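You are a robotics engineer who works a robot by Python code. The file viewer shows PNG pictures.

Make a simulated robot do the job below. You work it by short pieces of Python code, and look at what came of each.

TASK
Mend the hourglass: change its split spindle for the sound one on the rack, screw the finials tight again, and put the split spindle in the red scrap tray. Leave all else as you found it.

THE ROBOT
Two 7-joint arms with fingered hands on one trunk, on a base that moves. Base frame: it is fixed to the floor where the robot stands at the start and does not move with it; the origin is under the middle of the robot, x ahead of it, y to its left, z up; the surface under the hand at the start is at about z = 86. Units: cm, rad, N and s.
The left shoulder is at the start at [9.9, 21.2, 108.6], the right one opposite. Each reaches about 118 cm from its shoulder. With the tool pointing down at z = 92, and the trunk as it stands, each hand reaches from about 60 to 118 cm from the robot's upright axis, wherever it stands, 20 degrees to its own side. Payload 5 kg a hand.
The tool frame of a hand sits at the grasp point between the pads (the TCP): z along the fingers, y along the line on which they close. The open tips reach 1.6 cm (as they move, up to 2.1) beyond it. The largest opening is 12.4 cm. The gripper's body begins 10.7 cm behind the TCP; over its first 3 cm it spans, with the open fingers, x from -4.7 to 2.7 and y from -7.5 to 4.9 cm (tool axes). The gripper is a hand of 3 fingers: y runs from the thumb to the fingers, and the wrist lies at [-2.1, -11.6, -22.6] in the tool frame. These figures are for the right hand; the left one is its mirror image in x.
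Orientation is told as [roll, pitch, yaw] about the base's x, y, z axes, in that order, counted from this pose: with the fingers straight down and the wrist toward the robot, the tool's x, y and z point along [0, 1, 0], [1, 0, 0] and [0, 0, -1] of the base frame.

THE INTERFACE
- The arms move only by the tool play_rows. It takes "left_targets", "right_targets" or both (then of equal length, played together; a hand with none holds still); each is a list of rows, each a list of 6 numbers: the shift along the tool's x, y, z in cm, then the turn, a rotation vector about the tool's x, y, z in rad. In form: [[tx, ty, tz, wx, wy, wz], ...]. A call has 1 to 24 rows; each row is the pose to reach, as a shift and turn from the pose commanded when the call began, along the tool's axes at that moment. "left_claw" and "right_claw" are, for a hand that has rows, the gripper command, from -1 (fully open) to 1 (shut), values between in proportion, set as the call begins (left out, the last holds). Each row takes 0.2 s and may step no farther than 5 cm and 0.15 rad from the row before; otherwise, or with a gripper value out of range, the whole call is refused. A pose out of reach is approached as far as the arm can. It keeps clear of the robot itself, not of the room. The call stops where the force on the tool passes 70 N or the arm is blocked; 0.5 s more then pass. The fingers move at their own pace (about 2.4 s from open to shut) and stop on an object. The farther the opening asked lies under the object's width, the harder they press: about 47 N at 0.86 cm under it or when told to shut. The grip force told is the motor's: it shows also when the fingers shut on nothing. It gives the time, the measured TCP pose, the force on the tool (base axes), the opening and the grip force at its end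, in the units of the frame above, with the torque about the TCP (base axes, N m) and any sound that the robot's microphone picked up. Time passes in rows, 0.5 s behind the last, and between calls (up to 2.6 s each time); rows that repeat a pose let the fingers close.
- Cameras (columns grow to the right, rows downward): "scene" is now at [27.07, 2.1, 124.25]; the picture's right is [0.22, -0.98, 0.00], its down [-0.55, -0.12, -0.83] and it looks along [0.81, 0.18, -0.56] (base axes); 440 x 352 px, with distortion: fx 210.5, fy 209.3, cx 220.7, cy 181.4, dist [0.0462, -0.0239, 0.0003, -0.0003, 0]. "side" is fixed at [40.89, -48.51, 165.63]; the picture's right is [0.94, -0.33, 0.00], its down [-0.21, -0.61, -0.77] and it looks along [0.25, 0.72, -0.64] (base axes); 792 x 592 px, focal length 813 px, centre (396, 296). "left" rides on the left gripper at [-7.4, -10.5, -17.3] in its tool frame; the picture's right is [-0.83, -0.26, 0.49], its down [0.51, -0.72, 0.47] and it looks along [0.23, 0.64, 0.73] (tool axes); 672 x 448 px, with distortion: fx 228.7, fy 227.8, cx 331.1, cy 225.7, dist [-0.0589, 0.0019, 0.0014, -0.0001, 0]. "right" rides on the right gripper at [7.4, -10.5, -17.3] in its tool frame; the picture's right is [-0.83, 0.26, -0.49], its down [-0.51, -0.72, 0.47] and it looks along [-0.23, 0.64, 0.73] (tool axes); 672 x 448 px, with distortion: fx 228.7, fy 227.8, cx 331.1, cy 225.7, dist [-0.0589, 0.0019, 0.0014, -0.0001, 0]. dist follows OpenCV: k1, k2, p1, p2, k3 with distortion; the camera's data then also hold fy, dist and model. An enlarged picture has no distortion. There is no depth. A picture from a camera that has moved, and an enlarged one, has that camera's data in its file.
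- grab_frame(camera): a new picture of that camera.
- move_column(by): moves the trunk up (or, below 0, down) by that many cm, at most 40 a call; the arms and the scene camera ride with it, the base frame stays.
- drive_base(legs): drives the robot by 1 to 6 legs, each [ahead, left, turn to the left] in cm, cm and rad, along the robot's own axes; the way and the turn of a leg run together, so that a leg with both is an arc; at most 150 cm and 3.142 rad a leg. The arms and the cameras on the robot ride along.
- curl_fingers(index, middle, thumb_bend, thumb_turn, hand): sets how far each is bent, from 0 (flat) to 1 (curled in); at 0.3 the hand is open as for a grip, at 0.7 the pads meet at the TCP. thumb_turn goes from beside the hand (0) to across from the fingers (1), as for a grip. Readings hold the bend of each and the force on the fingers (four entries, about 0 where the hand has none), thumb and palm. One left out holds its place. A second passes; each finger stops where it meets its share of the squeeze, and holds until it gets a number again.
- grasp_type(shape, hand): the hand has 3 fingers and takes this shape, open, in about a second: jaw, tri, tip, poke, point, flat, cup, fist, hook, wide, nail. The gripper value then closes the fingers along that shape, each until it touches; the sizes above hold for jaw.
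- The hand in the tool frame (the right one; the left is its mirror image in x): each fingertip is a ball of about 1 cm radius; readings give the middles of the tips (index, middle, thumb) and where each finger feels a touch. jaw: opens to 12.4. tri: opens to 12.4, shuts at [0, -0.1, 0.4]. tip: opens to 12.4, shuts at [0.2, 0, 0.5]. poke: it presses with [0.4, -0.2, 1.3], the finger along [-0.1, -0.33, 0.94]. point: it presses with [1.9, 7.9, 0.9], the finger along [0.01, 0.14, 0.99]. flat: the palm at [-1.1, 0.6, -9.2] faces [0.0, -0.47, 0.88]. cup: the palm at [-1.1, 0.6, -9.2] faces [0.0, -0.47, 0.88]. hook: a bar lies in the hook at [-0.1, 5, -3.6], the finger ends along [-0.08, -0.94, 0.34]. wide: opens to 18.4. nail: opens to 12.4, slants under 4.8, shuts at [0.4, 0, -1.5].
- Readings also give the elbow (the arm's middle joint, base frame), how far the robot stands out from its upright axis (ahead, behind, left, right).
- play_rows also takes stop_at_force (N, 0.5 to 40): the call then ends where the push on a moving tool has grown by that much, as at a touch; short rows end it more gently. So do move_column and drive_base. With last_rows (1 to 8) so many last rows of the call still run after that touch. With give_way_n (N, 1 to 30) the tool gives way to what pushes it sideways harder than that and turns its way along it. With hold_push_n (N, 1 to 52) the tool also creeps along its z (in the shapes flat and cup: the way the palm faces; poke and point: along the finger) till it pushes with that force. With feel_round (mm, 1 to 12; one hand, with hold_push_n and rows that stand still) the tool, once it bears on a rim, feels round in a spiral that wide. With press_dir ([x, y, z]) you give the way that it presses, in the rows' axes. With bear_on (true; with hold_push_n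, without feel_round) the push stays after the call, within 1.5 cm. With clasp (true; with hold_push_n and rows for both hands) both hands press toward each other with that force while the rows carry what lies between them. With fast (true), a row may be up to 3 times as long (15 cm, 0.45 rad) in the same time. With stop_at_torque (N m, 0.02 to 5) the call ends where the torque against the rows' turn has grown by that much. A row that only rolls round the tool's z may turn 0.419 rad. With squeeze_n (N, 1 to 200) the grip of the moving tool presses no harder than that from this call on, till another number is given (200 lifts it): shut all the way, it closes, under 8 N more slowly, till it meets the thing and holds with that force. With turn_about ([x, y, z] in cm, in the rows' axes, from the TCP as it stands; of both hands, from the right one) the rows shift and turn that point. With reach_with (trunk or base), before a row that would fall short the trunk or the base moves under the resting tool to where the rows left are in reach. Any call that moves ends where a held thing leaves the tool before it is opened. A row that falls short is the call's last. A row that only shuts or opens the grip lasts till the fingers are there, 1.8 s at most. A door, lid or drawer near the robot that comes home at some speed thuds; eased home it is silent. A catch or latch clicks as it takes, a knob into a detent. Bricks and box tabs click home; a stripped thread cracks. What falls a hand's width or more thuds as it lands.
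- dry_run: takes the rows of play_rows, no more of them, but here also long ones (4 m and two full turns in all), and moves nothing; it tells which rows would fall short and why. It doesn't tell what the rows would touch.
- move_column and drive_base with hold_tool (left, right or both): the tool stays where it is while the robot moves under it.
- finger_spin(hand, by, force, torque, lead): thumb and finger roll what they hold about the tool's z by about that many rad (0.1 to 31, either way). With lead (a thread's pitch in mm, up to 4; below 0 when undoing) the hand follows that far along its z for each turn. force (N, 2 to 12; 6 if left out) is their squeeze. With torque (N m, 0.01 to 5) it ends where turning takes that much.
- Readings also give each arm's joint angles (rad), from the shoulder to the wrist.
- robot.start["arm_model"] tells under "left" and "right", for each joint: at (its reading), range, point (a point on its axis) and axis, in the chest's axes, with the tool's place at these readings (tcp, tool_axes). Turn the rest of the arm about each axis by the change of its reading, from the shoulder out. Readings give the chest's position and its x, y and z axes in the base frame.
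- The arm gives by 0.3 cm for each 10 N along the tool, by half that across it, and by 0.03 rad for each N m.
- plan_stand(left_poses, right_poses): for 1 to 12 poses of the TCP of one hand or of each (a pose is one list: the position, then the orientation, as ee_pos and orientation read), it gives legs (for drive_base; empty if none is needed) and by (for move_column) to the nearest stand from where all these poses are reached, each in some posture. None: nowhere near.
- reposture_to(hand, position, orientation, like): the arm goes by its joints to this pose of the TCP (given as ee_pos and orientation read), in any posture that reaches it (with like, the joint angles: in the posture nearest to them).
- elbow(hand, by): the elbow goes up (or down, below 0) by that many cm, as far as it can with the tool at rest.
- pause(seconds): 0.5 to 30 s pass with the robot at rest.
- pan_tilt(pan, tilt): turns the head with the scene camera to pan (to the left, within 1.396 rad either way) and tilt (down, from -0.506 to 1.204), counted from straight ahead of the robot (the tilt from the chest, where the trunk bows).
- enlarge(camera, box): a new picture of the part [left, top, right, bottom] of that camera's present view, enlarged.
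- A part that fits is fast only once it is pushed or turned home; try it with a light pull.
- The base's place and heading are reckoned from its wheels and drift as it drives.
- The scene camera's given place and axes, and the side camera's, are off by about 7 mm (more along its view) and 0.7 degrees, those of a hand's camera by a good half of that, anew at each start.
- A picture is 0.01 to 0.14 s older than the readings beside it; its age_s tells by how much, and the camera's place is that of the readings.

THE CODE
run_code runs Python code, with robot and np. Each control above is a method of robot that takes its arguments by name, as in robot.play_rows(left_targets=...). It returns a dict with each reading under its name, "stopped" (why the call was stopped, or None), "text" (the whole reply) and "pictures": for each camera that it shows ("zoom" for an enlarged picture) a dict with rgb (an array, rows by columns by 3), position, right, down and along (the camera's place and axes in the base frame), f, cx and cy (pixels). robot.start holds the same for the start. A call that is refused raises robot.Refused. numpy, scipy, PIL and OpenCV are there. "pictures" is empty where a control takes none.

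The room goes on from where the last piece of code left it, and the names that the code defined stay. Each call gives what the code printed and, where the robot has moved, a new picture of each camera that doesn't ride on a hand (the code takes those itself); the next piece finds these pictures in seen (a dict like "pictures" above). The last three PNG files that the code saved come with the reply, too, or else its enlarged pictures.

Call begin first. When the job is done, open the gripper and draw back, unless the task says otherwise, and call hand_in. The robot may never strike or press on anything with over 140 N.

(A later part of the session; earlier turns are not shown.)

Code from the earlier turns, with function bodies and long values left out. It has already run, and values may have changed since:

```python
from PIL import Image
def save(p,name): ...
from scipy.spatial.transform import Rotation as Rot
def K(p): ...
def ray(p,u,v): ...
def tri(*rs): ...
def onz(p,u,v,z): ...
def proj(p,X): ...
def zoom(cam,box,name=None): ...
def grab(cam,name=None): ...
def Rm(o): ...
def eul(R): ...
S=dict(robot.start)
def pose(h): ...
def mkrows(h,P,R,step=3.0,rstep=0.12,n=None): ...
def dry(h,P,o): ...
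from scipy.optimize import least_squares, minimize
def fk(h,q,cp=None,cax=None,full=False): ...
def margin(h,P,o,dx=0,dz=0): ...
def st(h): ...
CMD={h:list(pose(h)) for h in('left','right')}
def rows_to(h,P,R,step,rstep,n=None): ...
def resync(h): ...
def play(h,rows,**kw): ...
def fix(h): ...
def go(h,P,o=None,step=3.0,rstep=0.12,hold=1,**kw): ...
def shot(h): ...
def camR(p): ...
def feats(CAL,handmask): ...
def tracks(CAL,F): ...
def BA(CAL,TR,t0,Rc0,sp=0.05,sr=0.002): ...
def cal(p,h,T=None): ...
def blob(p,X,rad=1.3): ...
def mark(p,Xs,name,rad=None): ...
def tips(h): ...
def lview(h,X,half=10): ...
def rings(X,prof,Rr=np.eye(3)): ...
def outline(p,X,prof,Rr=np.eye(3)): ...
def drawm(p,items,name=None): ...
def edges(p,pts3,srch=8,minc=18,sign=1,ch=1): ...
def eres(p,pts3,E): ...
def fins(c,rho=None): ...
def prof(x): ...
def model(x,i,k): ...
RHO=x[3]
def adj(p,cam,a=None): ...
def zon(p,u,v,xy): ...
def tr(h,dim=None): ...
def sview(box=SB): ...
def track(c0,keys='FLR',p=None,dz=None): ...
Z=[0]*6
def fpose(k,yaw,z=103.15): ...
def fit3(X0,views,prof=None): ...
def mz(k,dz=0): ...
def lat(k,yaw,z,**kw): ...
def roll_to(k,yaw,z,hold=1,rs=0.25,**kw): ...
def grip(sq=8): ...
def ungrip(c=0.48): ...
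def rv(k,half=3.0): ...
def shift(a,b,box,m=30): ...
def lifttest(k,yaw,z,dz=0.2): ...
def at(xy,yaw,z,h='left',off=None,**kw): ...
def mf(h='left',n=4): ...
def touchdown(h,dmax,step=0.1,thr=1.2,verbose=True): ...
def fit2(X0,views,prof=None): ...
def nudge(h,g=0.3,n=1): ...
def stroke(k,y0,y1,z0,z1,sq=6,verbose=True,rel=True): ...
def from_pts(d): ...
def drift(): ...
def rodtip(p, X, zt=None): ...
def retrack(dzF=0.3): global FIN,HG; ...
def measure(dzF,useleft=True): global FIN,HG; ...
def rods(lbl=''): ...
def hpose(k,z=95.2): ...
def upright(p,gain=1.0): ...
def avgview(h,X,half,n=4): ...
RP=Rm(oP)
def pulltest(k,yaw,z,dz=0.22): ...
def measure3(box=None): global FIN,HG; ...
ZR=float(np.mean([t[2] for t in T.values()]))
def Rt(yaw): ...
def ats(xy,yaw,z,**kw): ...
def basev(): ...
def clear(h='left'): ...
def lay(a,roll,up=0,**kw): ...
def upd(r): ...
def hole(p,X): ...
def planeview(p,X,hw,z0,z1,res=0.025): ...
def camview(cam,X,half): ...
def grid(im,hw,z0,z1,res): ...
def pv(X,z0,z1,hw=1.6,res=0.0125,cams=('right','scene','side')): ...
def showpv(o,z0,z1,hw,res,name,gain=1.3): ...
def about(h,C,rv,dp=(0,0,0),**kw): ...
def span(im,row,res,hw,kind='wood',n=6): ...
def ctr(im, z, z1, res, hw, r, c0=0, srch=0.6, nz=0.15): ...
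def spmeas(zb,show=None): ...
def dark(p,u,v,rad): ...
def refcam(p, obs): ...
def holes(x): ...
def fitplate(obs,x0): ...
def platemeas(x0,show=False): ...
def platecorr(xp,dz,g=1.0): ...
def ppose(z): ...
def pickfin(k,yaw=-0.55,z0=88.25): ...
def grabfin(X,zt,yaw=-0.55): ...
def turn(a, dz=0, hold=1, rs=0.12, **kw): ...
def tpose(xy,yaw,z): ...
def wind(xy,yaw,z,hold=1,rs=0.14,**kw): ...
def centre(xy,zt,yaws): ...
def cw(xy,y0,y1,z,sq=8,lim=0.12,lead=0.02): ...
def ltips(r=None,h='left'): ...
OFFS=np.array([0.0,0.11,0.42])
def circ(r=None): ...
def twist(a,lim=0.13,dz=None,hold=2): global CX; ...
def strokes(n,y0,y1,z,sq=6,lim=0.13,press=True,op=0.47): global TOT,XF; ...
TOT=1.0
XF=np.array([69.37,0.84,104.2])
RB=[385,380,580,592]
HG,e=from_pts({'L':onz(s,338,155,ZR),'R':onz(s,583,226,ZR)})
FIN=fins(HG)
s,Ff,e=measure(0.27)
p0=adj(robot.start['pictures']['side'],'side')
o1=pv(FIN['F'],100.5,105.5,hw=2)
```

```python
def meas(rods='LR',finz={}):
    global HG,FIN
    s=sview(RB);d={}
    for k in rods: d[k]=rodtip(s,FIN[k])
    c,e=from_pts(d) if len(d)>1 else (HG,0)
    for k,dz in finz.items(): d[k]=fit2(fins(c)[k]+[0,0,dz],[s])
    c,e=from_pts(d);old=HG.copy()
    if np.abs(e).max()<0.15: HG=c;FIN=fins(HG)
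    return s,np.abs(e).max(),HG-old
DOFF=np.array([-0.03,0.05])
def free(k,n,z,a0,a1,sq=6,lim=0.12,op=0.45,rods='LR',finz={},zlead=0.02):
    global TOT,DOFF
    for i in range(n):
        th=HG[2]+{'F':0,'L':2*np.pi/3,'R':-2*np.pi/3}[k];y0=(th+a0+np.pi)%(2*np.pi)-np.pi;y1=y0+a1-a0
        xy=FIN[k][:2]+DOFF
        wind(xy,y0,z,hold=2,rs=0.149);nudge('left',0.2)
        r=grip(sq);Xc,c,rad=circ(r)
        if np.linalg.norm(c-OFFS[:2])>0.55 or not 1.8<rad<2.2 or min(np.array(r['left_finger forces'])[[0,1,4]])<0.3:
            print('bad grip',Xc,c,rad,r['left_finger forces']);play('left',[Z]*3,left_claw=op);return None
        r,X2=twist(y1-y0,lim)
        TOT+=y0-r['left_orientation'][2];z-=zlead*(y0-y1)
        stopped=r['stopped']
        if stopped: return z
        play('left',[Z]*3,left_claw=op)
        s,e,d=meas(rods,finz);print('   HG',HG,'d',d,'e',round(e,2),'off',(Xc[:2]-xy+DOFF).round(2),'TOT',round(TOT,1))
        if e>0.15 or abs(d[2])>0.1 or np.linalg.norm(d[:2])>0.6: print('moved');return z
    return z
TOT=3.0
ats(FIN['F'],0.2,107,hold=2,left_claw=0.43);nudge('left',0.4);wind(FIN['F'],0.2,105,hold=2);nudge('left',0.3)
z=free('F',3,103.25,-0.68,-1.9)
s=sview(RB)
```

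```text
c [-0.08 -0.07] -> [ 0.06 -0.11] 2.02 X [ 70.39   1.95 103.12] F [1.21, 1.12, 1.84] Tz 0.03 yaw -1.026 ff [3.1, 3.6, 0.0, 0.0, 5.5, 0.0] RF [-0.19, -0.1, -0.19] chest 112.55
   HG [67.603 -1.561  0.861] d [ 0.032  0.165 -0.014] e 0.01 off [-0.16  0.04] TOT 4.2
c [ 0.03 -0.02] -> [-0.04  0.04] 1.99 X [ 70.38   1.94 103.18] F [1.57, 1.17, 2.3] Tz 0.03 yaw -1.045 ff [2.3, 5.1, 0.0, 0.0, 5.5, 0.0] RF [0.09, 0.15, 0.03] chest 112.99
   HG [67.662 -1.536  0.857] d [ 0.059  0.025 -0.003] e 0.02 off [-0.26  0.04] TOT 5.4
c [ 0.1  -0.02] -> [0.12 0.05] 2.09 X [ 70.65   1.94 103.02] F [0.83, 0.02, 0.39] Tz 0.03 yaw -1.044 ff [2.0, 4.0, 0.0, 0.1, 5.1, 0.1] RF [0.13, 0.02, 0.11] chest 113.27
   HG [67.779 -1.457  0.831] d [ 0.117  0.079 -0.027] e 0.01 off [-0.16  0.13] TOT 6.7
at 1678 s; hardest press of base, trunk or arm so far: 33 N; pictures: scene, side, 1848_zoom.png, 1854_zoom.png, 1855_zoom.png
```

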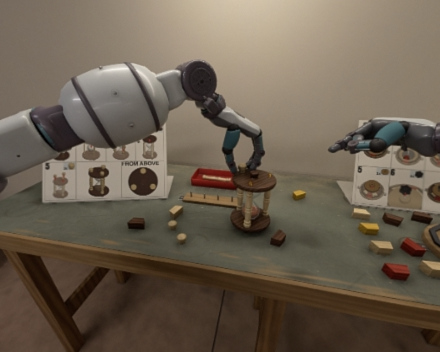

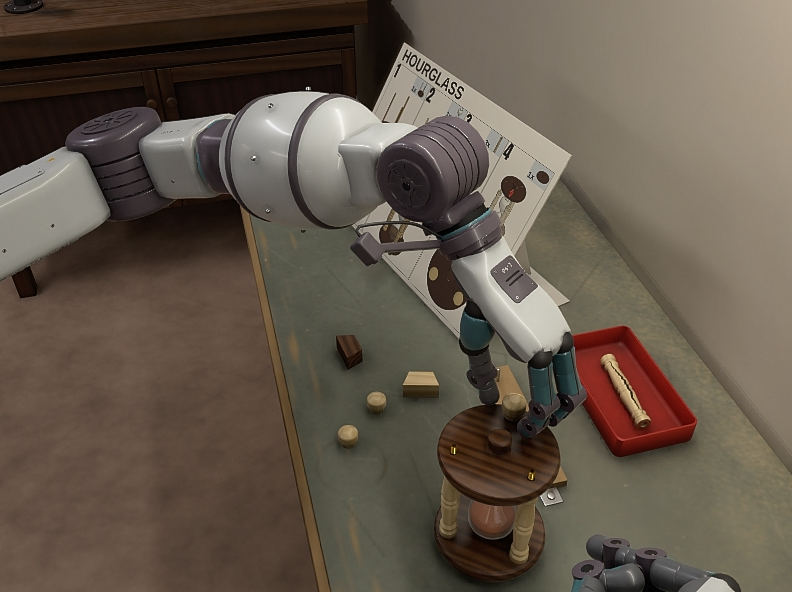

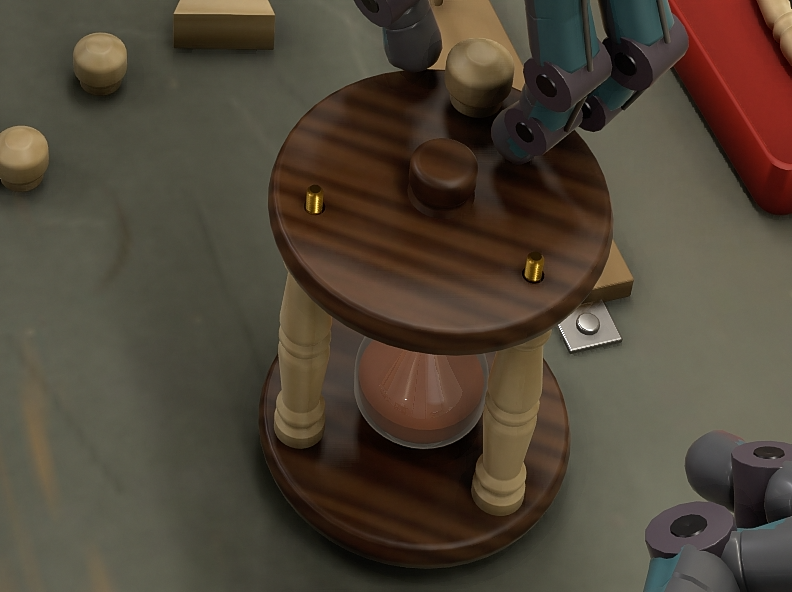

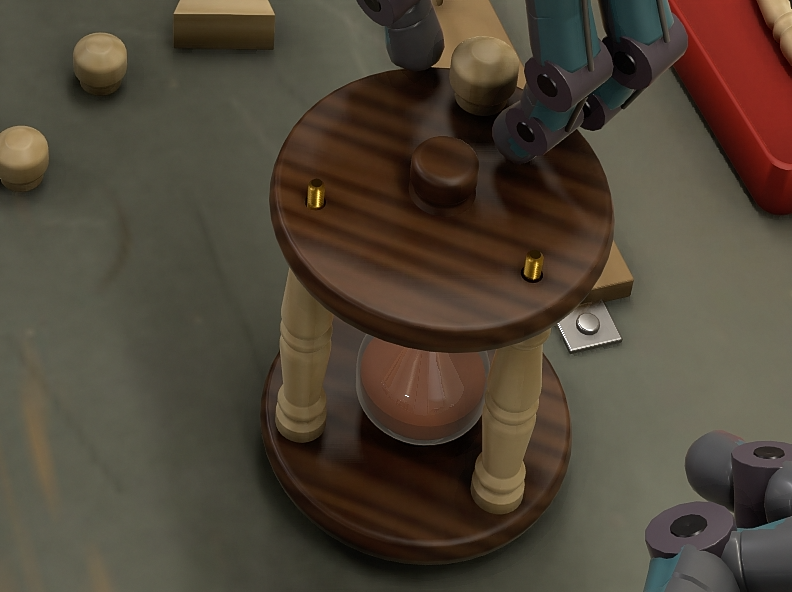

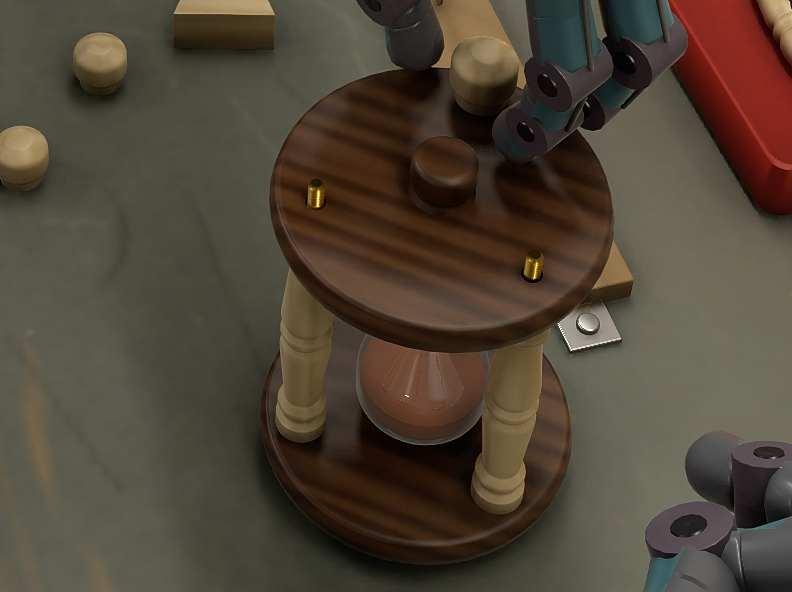

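```python
DOFF=np.array([-0.2,0.04])
z=free('F',8,103.22,-0.68,-1.9,zlead=0.012)
o1=pv(FIN['F'],100.5,105.5,hw=2); showpv(o1,100.5,105.5,2,0.0125,'a.png')
```

```text
c [-0.03  0.11] -> [-0.15  0.09] 2.06 X [ 70.43   1.83 103.2 ] F [-0.11, 0.88, 0.78] Tz 0.03 yaw -1.074 ff [2.5, 4.3, 0.0, 0.0, 5.8, 0.0] RF [-0.01, -0.07, -0.07] chest 113.3
   HG [67.806 -1.411  0.811] d [ 0.028  0.046 -0.019] e 0.01 off [-0.24  0.1 ] TOT 7.9
c [0.   0.09] -> [-0.07  0.15] 2.06 X [ 70.58   1.93 103.26] F [0.76, 0.51, 0.57] Tz 0.04 yaw -1.095 ff [2.8, 4.2, 0.1, 0.1, 4.0, 0.0] RF [0.09, -0.28, 0.25] chest 113.78
   HG [67.798 -1.418  0.797] d [-0.008 -0.008 -0.014] e 0.01 off [-0.33  0.12] TOT 9.1
bad grip [ 71.248   2.052 103.12 ] [0.025 0.534] 1.2454674734810645 [0.1, 0.0, 0.0, 0.1, 0.1, 0.0]
at 1703 s; hardest press of base, trunk or arm so far: 33 N; pictures: scene, side, a.png
```

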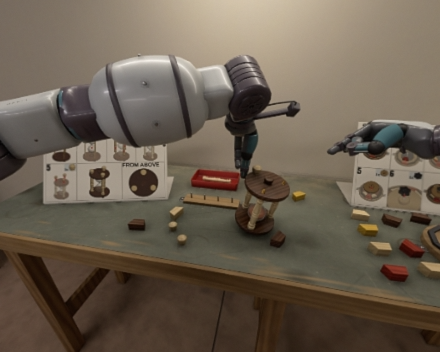

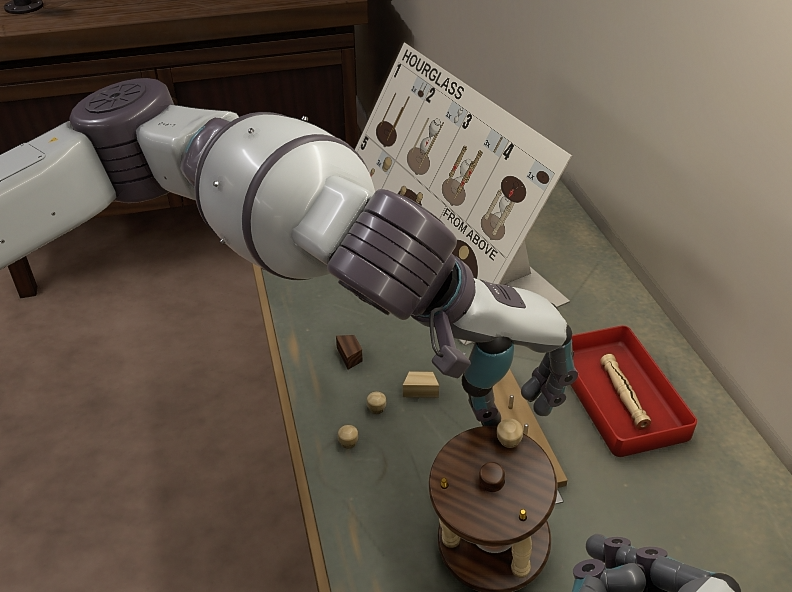

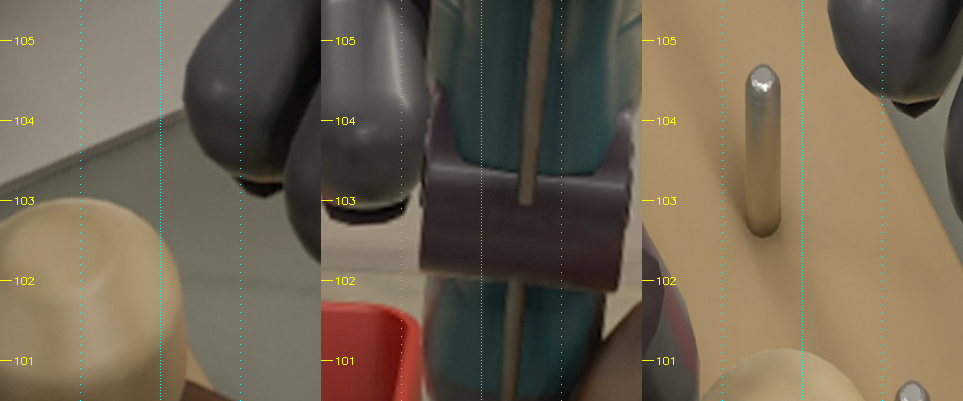

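```python
print(S['left_fingertips'],S['left_finger forces'],S['left_wrist_force'],S.get('left_touch'),S['left_ee_pos'],S['left_orientation'],S['chest position'])
s=sview([385,360,600,592]);b=zoom('scene',[210,140,310,260]);c=lview('right',np.r_[HG[:2],95],14);d=lview('left',np.r_[HG[:2],100],10)
Image.fromarray(s['rgb']).save('a.png');Image.fromarray(np.hstack([c['rgb'],d['rgb']])).save('b.png');Image.fromarray(b['rgb']).resize((880,704)).save('c.png')
```

```text
[[-1.22, 2.6, 0.49], [1.24, 2.73, 0.51], [-0.1, -2.78, 0.37]] [0.1, 0.1, 0.1, 0.1, 0.5, 0.0] [-0.1, 0.3, 0.3] [None, None, [-0.97, -3.3, 0.39]] [70.68, 1.97, 103.57] [0.002, -0.048, 0.117] [-4.67, 0.03, 113.78]
at 1703 s; hardest press of base, trunk or arm so far: 33 N; pictures: a.png, b.png, c.png
```

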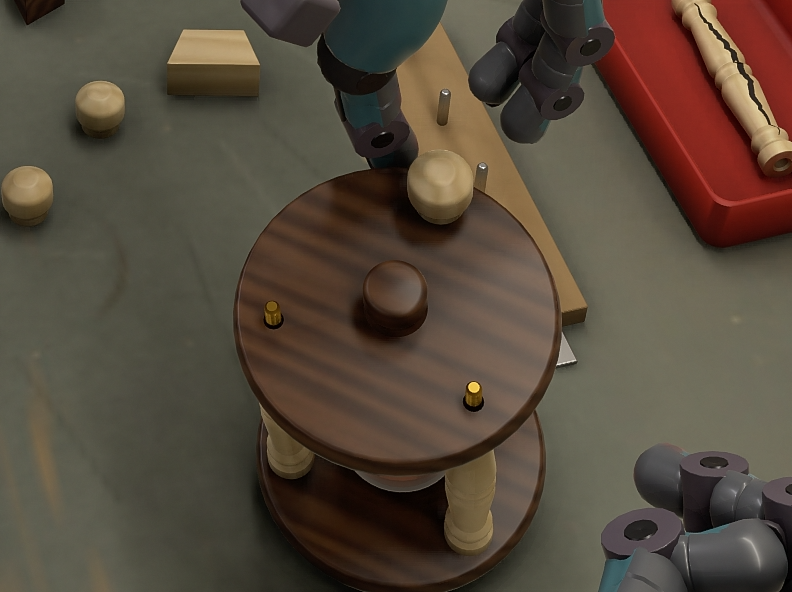

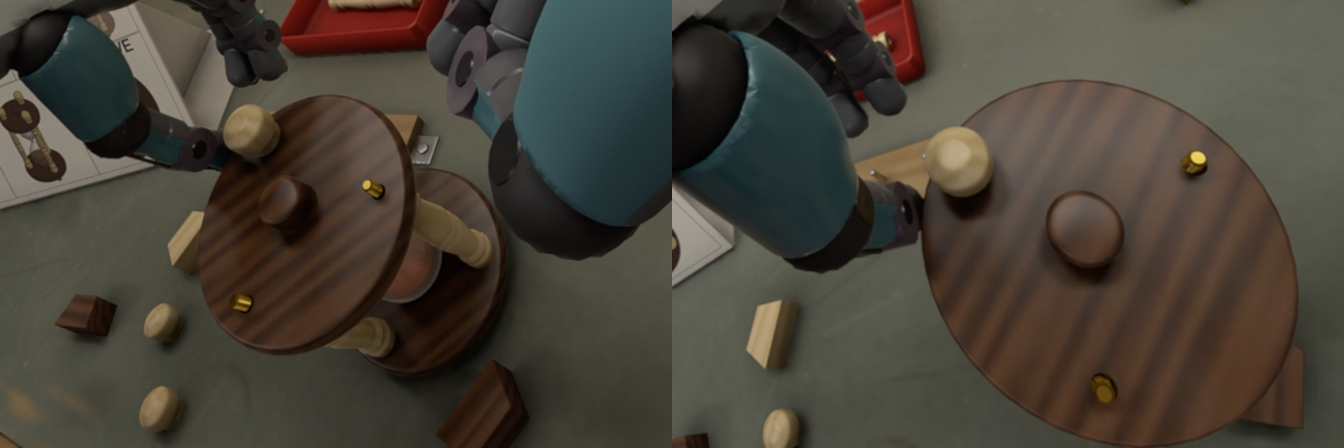

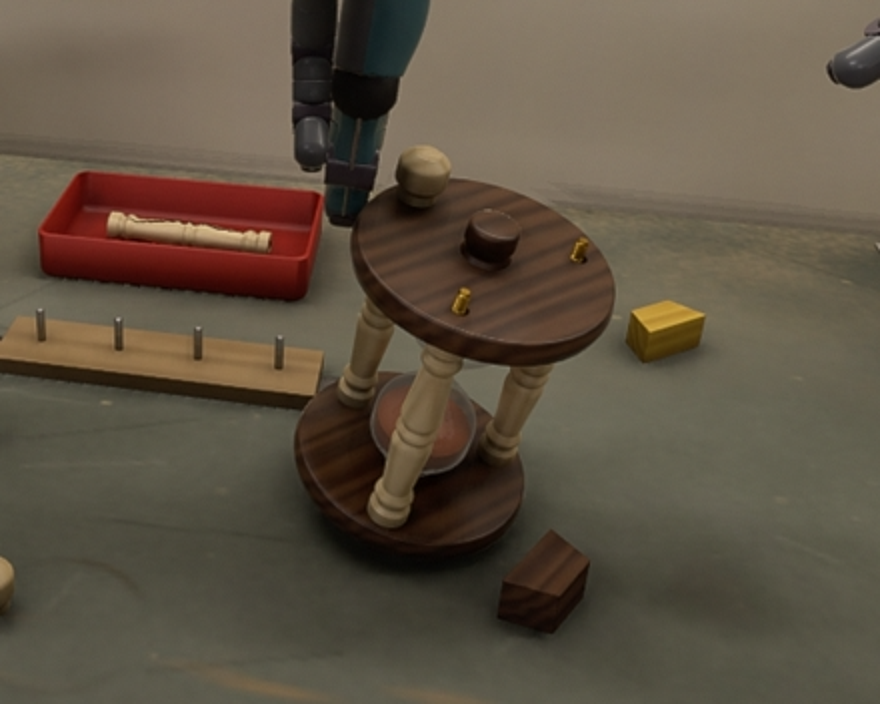

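```python
obs={'L':[(s,272,305),(c,233,305),(d,1104-672,394)],'R':[(s,474,387),(c,368,186),(d,1198-672,159)],'K':[(s,396,288),(c,280,197),(d,1087-672,229)],'F':[(s,440,175),(c,244,124),(d,951-672,158)]}
def tri3(o):
    A=np.zeros((3,3));bb=np.zeros(3)
    for p,u,v in o:
        dd=ray(p,u,v);dd=np.array(dd[1] if isinstance(dd,tuple) else dd);dd=dd/np.linalg.norm(dd);M=np.eye(3)-np.outer(dd,dd);A+=M;bb+=M@np.array(p['position'])
    return np.linalg.solve(A,bb)
PT={k:tri3(o) for k,o in obs.items()};print(PT)
body={'F':[RHO,0,104.1-86],'L':[RHO*np.cos(2.094),RHO*np.sin(2.094),ZR-86],'R':[RHO*np.cos(2.094),-RHO*np.sin(2.094),ZR-86],'K':[0,0,103.5-86]}
def res(x):
    Q=Rot.from_rotvec([x[3],x[4],0]).as_matrix()@Rot.from_rotvec([0,0,x[5]]).as_matrix()
    return np.concatenate([np.array(proj(p,x[:3]+Q@body[k]))-[u,v] for k,o in obs.items() for p,u,v in o])
rr=least_squares(res,[67,-2,87,0.2,-0.2,0.8]);print(rr.x,np.abs(rr.fun).max(),np.degrees(np.linalg.norm(rr.x[3:5])))
x=rr.x;Q=Rot.from_rotvec([x[3],x[4],0]).as_matrix();up=Q@[0,0,1];print('lean dir',np.degrees(np.arctan2(up[1],up[0])))
p,R=pose('left');print('thumb',p+R@S['left_fingertips'][2],'touch',p+R@S['left_touch'][2],'plate centre',x[:3]+up*(100.9-86))
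```

```text
{'L': array([ 60.728,  -3.639, 102.169]), 'R': array([ 66.363,  -9.403, 102.168]), 'K': array([ 65.082,  -5.201, 103.331]), 'F': array([ 68.451,  -1.682, 104.625])}
[66.99  -2.786 86.25   0.132 -0.11   0.777] 6.6999323950313965 9.837287904458789
lean dir -129.74669140419184
thumb [ 67.951   1.549 103.067] touch [ 67.538   0.625 103.02 ] plate centre [ 65.362  -4.744 100.931]
at 1703 s; hardest press of base, trunk or arm so far: 33 N; pictures: none, as the robot has not moved
```

```python
dv=np.array([np.cos(np.radians(55)),np.sin(np.radians(55)),0])
for i in range(4):
    r=go('left',CMD['left'][0]+dv*0.9+[0,0,-0.38],step=0.1,hold=3)
    print(r.get('left_touch'),r.get('left_mean force'),r['left_finger forces'])
s=sview([385,360,600,592]);b=zoom('scene',[210,140,310,260])
```

```text
[None, None, [-0.91, -3.31, 0.21]] [0.43, 0.09, -0.08] [0.0, 0.0, 0.0, 0.0, 0.8, 0.0]
[None, None, [-0.85, -3.4, 0.0]] [0.3, 1.12, -0.08] [0.0, 0.0, 0.0, 0.0, 1.0, 0.0]
[None, None, [-0.94, -3.45, 0.14]] [0.5, 0.44, -0.08] [0.0, 0.1, 0.0, 0.1, 0.8, 0.0]
None [0.33, -0.23, -0.26] [0.0, 0.1, 0.0, 0.0, 0.0, 0.0]
at 1715 s; hardest press of base, trunk or arm so far: 33 N; pictures: scene, side, 1890_zoom.png, 1891_zoom.png
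```

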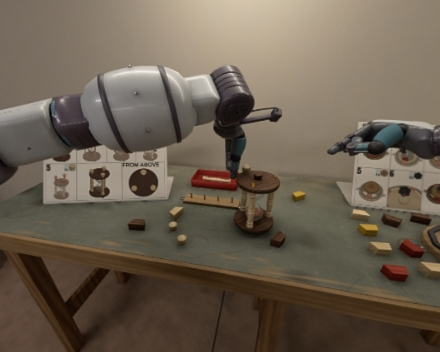

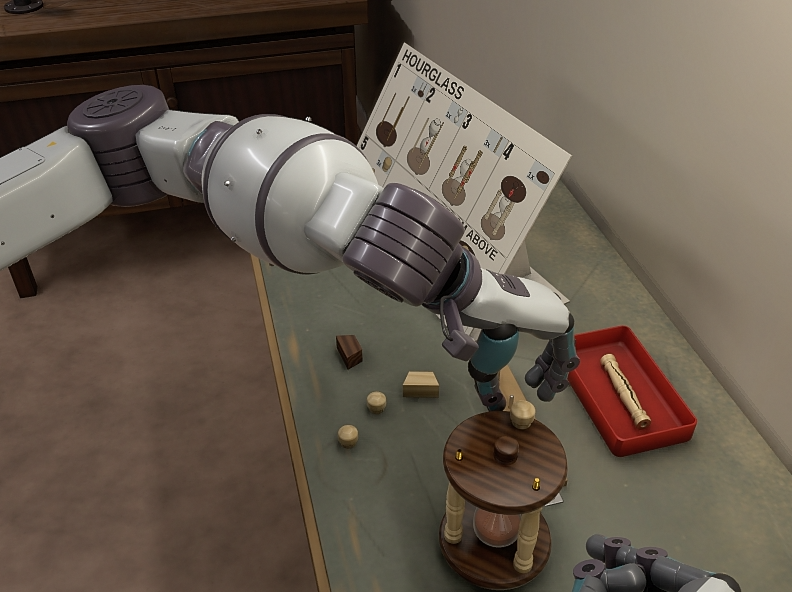

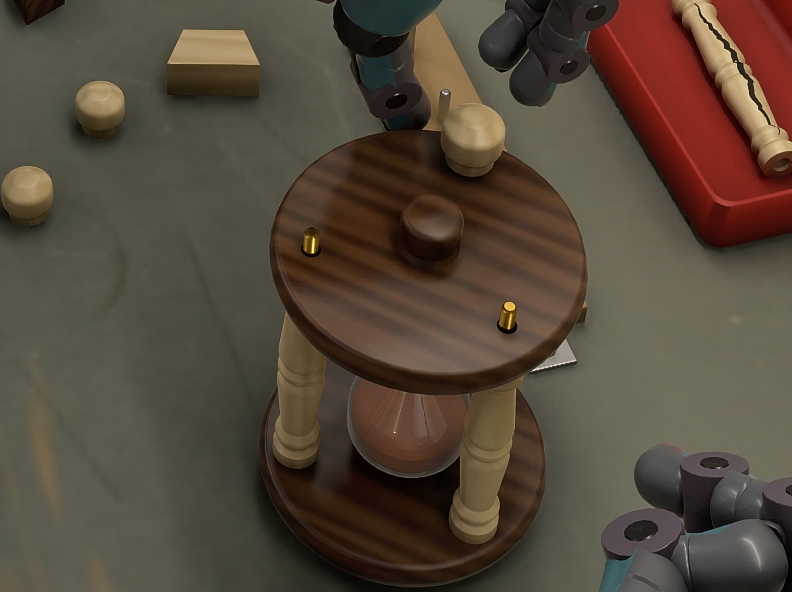

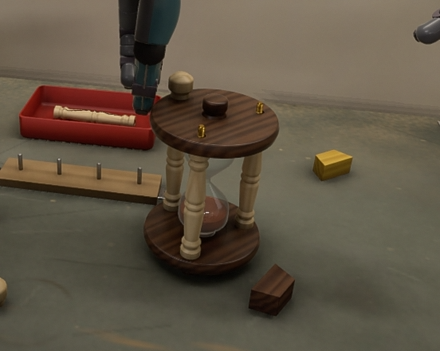

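```python
go('left',CMD['left'][0]+dv*1.2,step=0.3,hold=1);go('left',CMD['left'][0]+[0,0,7],step=1.0,hold=1)
HG,e=from_pts({'L':onz(s,311,233,ZR),'R':onz(s,510,307,ZR)}); FIN=fins(HG); print(HG,e)
s,Ff,e=measure(0.15); print(HG,FIN,Ff,e)
o1=pv(FIN['F'],100.5,105.5,hw=2); showpv(o1,100.5,105.5,2,0.0125,'a.png');Image.fromarray(s['rgb']).save('b.png')
```

```text
[67.995 -2.406  0.784] [-0.001  0.001  0.001 -0.001]
[67.987 -2.424  0.777] {'F': array([ 71.287,   0.822, 103.932]), 'L': array([ 63.526,  -1.189, 103.932]), 'R': array([ 69.147,  -6.905, 103.932])} [ 71.296   0.831 104.082] 0.010891515905048443
at 1718 s; hardest press of base, trunk or arm so far: 33 N; pictures: scene, side, a.png, b.png
```

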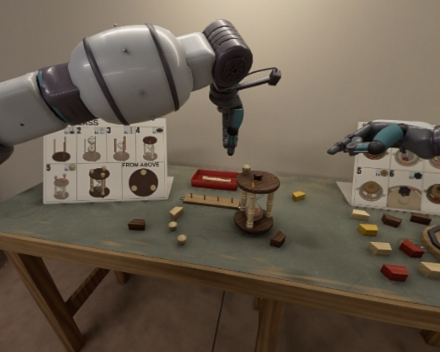

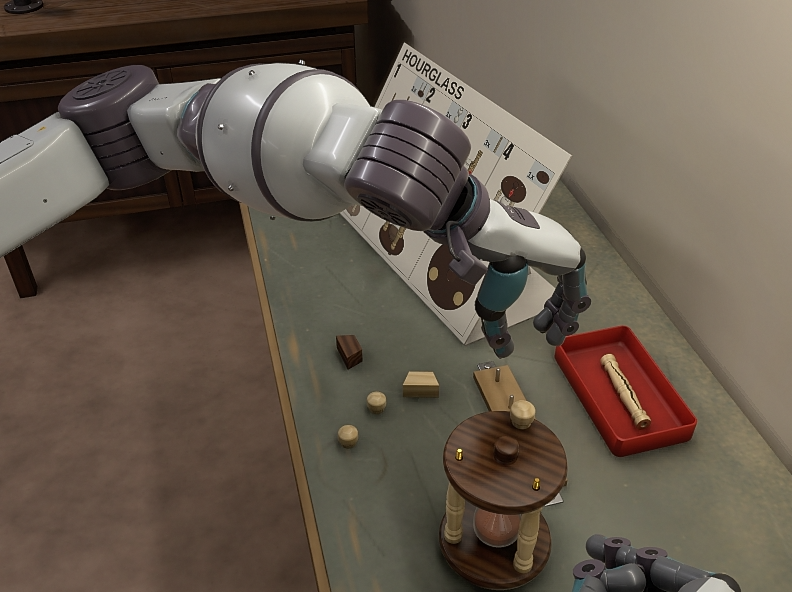

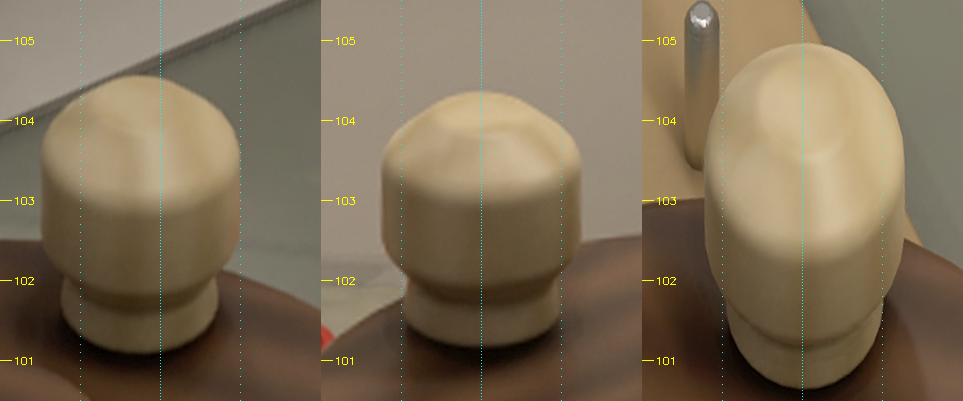

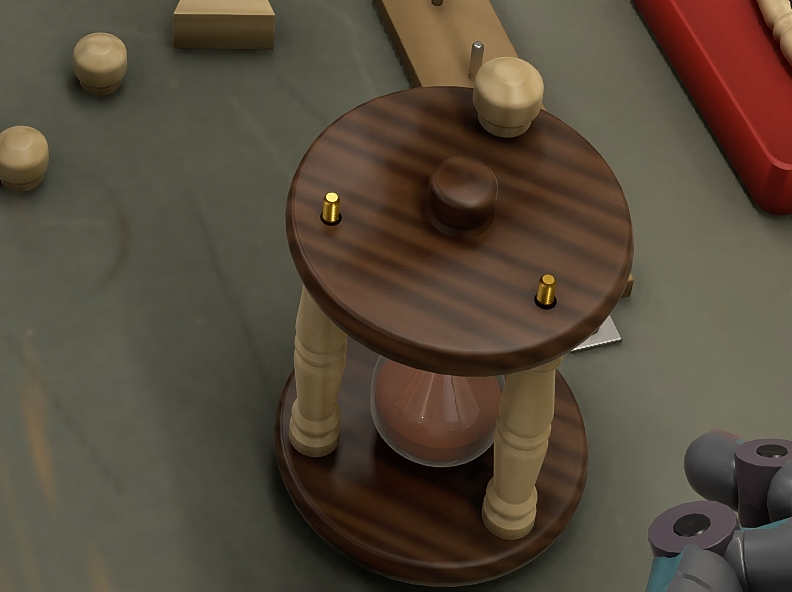

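```python
def free(k,n,z,a0,a1,sq=6,lim=0.12,op=0.45,rods='LR',finz={},zlead=0.015,zmin=103.33):
    global TOT,DOFF
    for i in range(n):
        th=HG[2]+{'F':0,'L':2*np.pi/3,'R':-2*np.pi/3}[k];y0=(th+a0+np.pi)%(2*np.pi)-np.pi;y1=y0+a1-a0
        xy=FIN[k][:2]+DOFF
        wind(xy,y0,z+0.8,hold=2,rs=0.149);nudge('left',0.3)
        r=wind(xy,y0,z,hold=2)
        if max(r['left_finger forces'])>0.45: print('touch before grip',r['left_finger forces'],r.get('left_touch'));wind(xy,y0,z+0.8);return None
        r=grip(sq);Xc,c,rad=circ(r)
        if np.linalg.norm(c-OFFS[:2])>0.55 or not 1.8<rad<2.2 or min(np.array(r['left_finger forces'])[[0,1,4]])<0.3:
            print('bad grip',Xc,c,rad,r['left_finger forces']);play('left',[Z]*3,left_claw=op);return None
        r,X2=twist(y1-y0,lim,dz=-0.01)
        TOT+=y0-r['left_orientation'][2];z=max(zmin,z-zlead*(y0-y1))
        if r['stopped']: return z
        play('left',[Z]*3,left_claw=op)
        go('left',CMD['left'][0]+[0,0,0.8],hold=1)
        s,e,d=meas(rods,finz);print('   HG',HG,'d',d,'e',round(e,2),'off',(Xc[:2]-xy+DOFF).round(2),'z',Xc[2].round(2),'TOT',round(TOT,1))
        if e>0.15 or abs(d[2])>0.1 or np.linalg.norm(d[:2])>0.6: print('moved');return z
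    return z
ats(FIN['F'],0.1,107,hold=2,left_claw=0.43);nudge('left',0.4);wind(FIN['F'],0.1,105,hold=2);nudge('left',0.3)
z=free('F',4,103.38,-0.68,-1.9)
Image.fromarray(sview(RB)['rgb']).save('a.png')
```

```text
c [-0.1   0.14] -> [-0.15  0.09] 2.09 X [ 71.14   0.76 103.3 ] F [1.38, 0.8, 1.96] Tz 0.02 yaw -1.127 ff [3.4, 5.1, 0.0, 0.0, 5.9, 0.0] RF [-0.16, -0.05, -0.57] chest 113.45
   HG [68.277 -2.144  0.764] d [ 0.291  0.28  -0.013] e 0.02 off [-0.01  0.01] z 103.26 TOT 10.3
c [0.04 0.08] -> [0.17 0.13] 2.03 X [ 71.6    1.18 103.41] F [0.67, 0.66, 0.67] Tz 0.05 yaw -1.138 ff [2.3, 4.1, 0.0, 0.0, 4.9, 0.0] RF [0.41, 0.01, 0.1] chest 113.44
   HG [68.517 -1.918  0.747] d [ 0.239  0.226 -0.018] e 0.01 off [-0.2   0.08] z 103.31 TOT 11.6
c [0.07 0.07] -> [0.09 0.15] 2.01 X [ 71.85   1.33 103.33] F [1.61, 0.65, 2.48] Tz 0.04 yaw -1.158 ff [2.3, 4.9, 0.0, 0.0, 5.7, 0.1] RF [-0.04, 0.14, -0.15] chest 113.9
   HG [68.664 -1.815  0.737] d [ 0.147  0.104 -0.01 ] e 0.01 off [-0.28  0.18] z 103.34 TOT 12.8
c [0.05 0.02] -> [ 0.16 -0.06] 2.07 X [ 71.85   1.49 103.37] F [0.5, -0.17, 0.01] Tz 0.01 yaw -1.162 ff [1.6, 5.1, 0.1, 0.0, 5.6, 0.1] RF [-0.18, 0.36, -0.14] chest 113.39
   HG [68.873 -1.499  0.725] d [ 0.209  0.316 -0.011] e 0.0 off [-0.19  0.01] z 103.36 TOT 14.0
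at 1760 s; hardest press of base, trunk or arm so far: 33 N; pictures: scene, side, a.png
```

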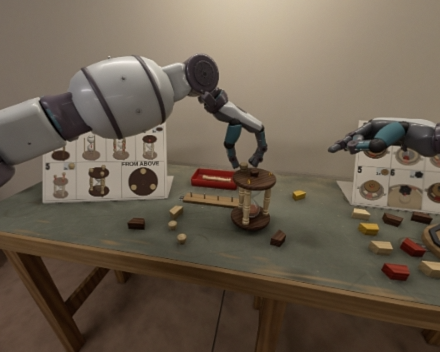

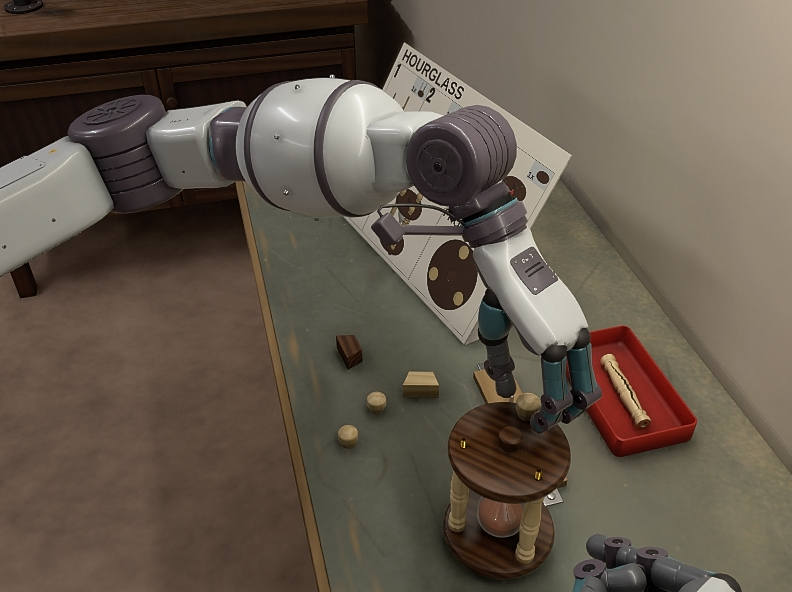

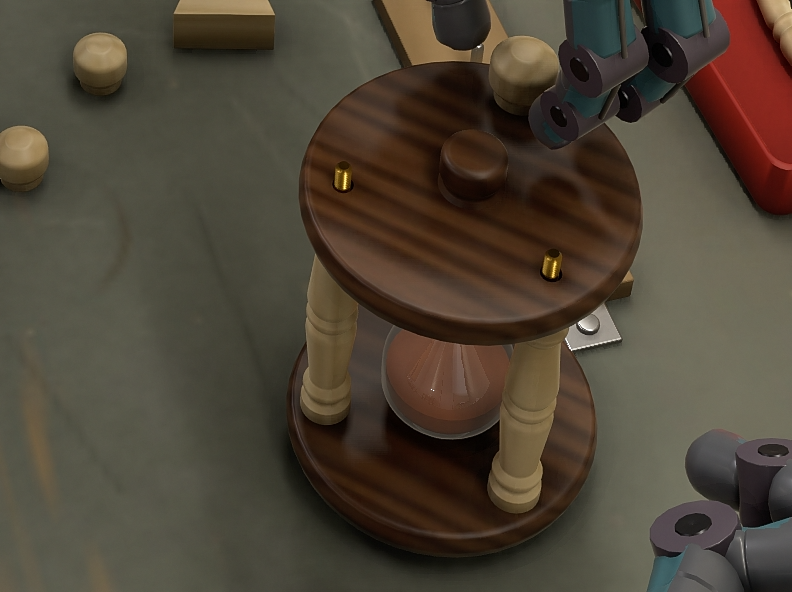

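```python
xy=FIN['F'][:2]+DOFF;y0=0.05
wind(xy,y0,104.2,hold=2);nudge('left',0.3);r=wind(xy,y0,103.33,hold=3);f0=np.array(r['left_mean force']);print(f0,r['left_finger forces'])
r=grip(6);print(circ(r),r['left_finger forces'])
r=play('left',[Z]*3,left_claw=1.0,squeeze_n=14);r=play('left',[Z]*4,left_claw=1.0,squeeze_n=24);print(circ(r),r['left_finger forces'],r.get('left_mean force'),r.get('left_touch'))
for i in range(4):
    r=go('left',CMD['left'][0]+[0,0,0.25],step=0.1,hold=3);print(r.get('left_mean force'),r['left_ft_torque'],r.get('left_touch'))
s=sview([385,360,600,592]);b=zoom('scene',[210,140,310,260])
```

```text
[-0.24 -0.08 -0.23] [0.0, 0.1, 0.0, 0.0, 0.0, 0.0]
(array([ 72.061,   1.674, 103.2  ]), array([0.009, 0.05 ]), np.float64(2.102330008865644)) [2.1, 2.7, 0.0, 0.0, 3.9, 0.0]
(array([ 72.178,   1.744, 103.219]), array([0.084, 0.173]), np.float64(1.933472348221046)) [11.9, 12.5, 0.0, 0.1, 21.9, 0.1] [0.42, 0.69, 0.06] [[-0.83, 1.08, 0.47], [0.88, 1.12, 0.4], [0.08, -1.07, 0.28]]
[-0.22, -0.29, -3.01] [0.02, -0.05, 0.01] [[-0.8, 1.04, 0.51], [0.93, 1.03, 0.44], [0.11, -1.01, 0.31]]
[-0.13, -0.28, -4.48] [0.07, -0.09, 0.01] [[-0.79, 1.05, 0.44], [0.91, 1.04, 0.42], [0.08, -1.09, 0.27]]
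[-0.44, 0.0, -4.81] [0.07, -0.13, -0.02] [[-0.8, 1.05, 0.5], [0.92, 1.13, 0.48], [0.13, -1.11, 0.34]]
[-0.13, -0.16, -5.49] [0.11, -0.13, -0.01] [[-0.88, 0.99, 0.47], [0.85, 1.07, 0.57], [0.1, -1.08, 0.36]]
at 1773 s; hardest press of base, trunk or arm so far: 33 N; pictures: scene, side, 1949_zoom.png, 1950_zoom.png
```

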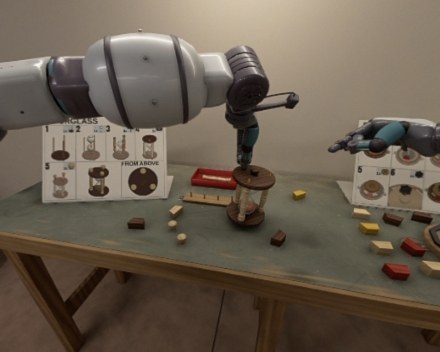

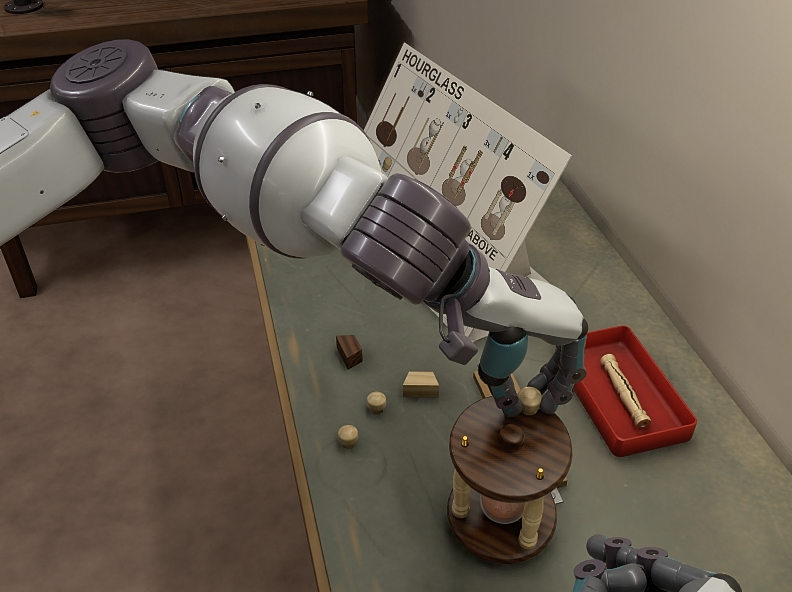

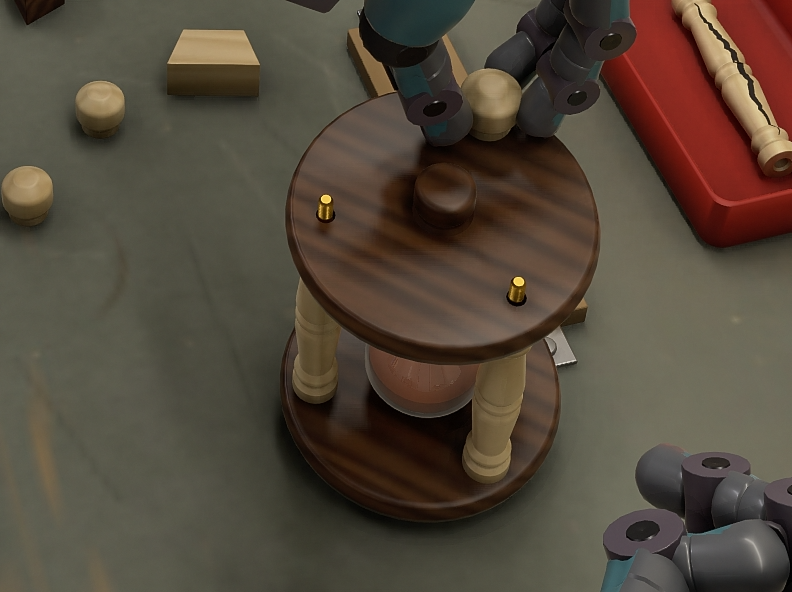

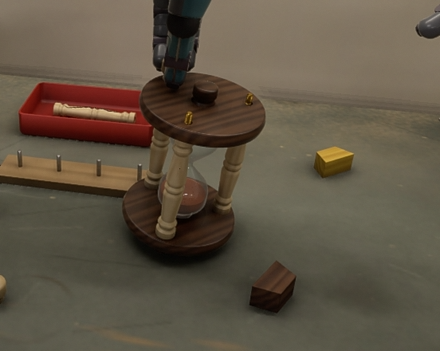

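```python
def grip_pt(): P,R=CMD['left'];return P+R@np.array([0.05,0.15,0.42])
def rot_about(h,C,rv,dp=(0,0,0),n=8,hold=3,**kw):
    P,R=CMD[h];rows=[]
    for i in range(1,n+1):
        Q=Rot.from_rotvec(np.array(rv)*i/n).as_matrix();Pn=C+Q@(P-C)+np.array(dp)*i/n
        rows.append(np.r_[R.T@(Pn-P),Rot.from_matrix(R.T@Q@R).as_rotvec()])
    return play(h,rows+[rows[-1]]*hold,**kw)
th=HG[2];ax=np.array([-np.sin(th),np.cos(th),0])   # +rotation about ax lowers the F side, raises the L/R side
r=rot_about('left',grip_pt(),ax*0.09);print(r.get('left_mean force'),r['left_ft_torque'],r.get('left_touch'),r['left_finger forces'])
s=sview([385,360,600,592]);b=zoom('scene',[210,140,310,260])
```

```text
[-0.08, -0.12, -4.93] [0.15, -0.18, 0.03] [[-0.85, 1.01, 0.43], [0.89, 1.11, 0.53], [0.1, -1.15, 0.31]] [10.5, 16.0, 0.1, 0.0, 22.1, 0.0]
at 1775 s; hardest press of base, trunk or arm so far: 33 N; pictures: scene, side, 1953_zoom.png, 1954_zoom.png
```

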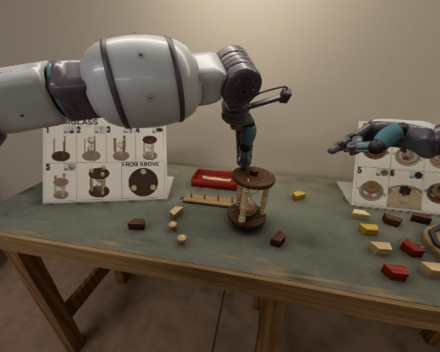

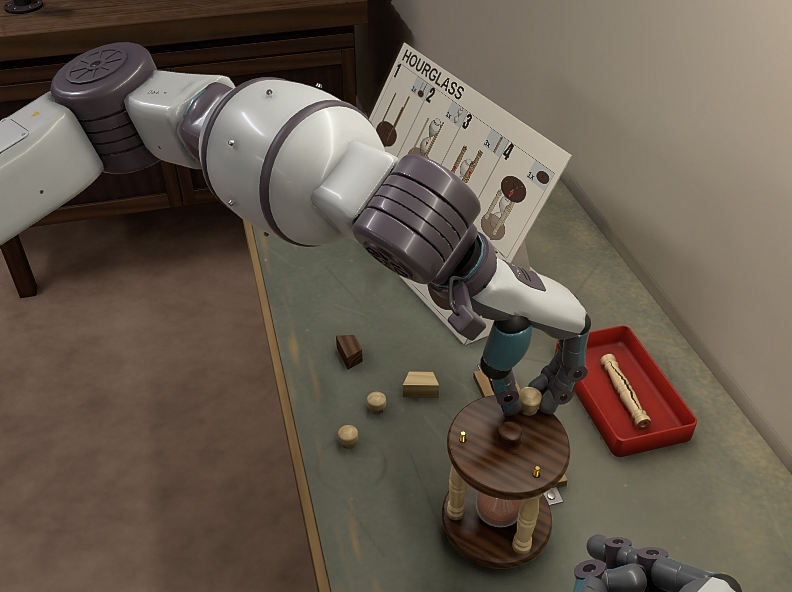

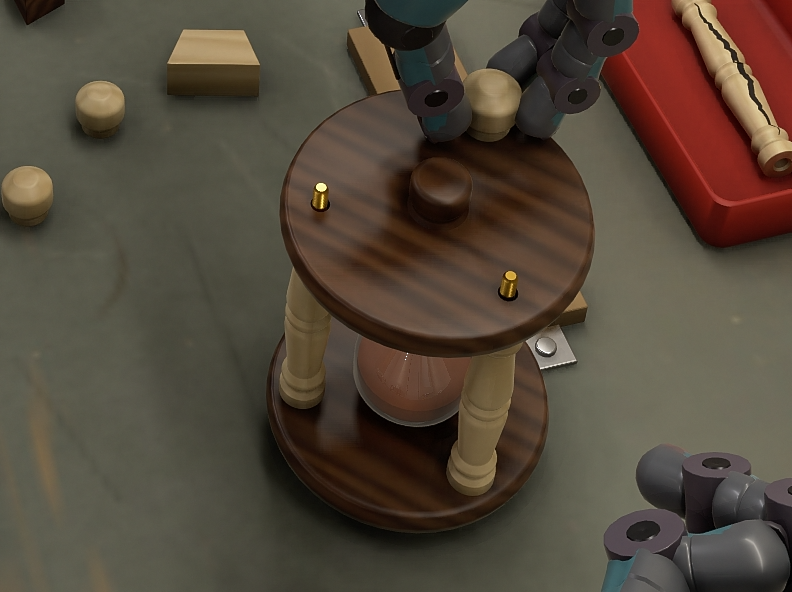

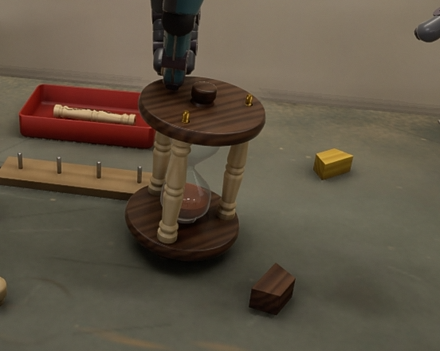

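```python
G=grip_pt();print(G)
r=rot_about('left',G,[0,0,0],dp=[-2,0.8,0],n=10,hold=1)
G=grip_pt();r=rot_about('left',G,[0,0,-0.42],dp=np.r_[67.9,6.1,G[2]]-G,n=20,hold=3);print(r.get('left_mean force'),r['left_ft_torque'])
th=HG[2]-0.42;ax=np.array([-np.sin(th),np.cos(th),0])
for i in range(6):
    r=rot_about('left',grip_pt(),-ax*0.015,dp=[0,0,-0.16],n=2,hold=3);f=r.get('left_mean force') or r['left_wrist_force'];print(grip_pt()[2].round(2),f,r['left_ft_torque'])
    if f[2]>-0.7: break
s=sview([365,330,580,562]);b=zoom('scene',[180,140,280,260])
```

```text
[ 72.174   1.664 104.332]
[0.02, -0.16, -5.55] [0.05, -0.18, -0.07]
104.17 [-0.04, -0.52, -5.04] [0.05, -0.19, -0.01]
104.01 [0.32, 0.22, -2.83] [0.04, -0.14, 0.03]
103.85 [0.97, 1.49, -0.19] [0.02, -0.1, 0.01]
at 1786 s; hardest press of base, trunk or arm so far: 33 N; pictures: scene, side, 1961_zoom.png, 1962_zoom.png
```

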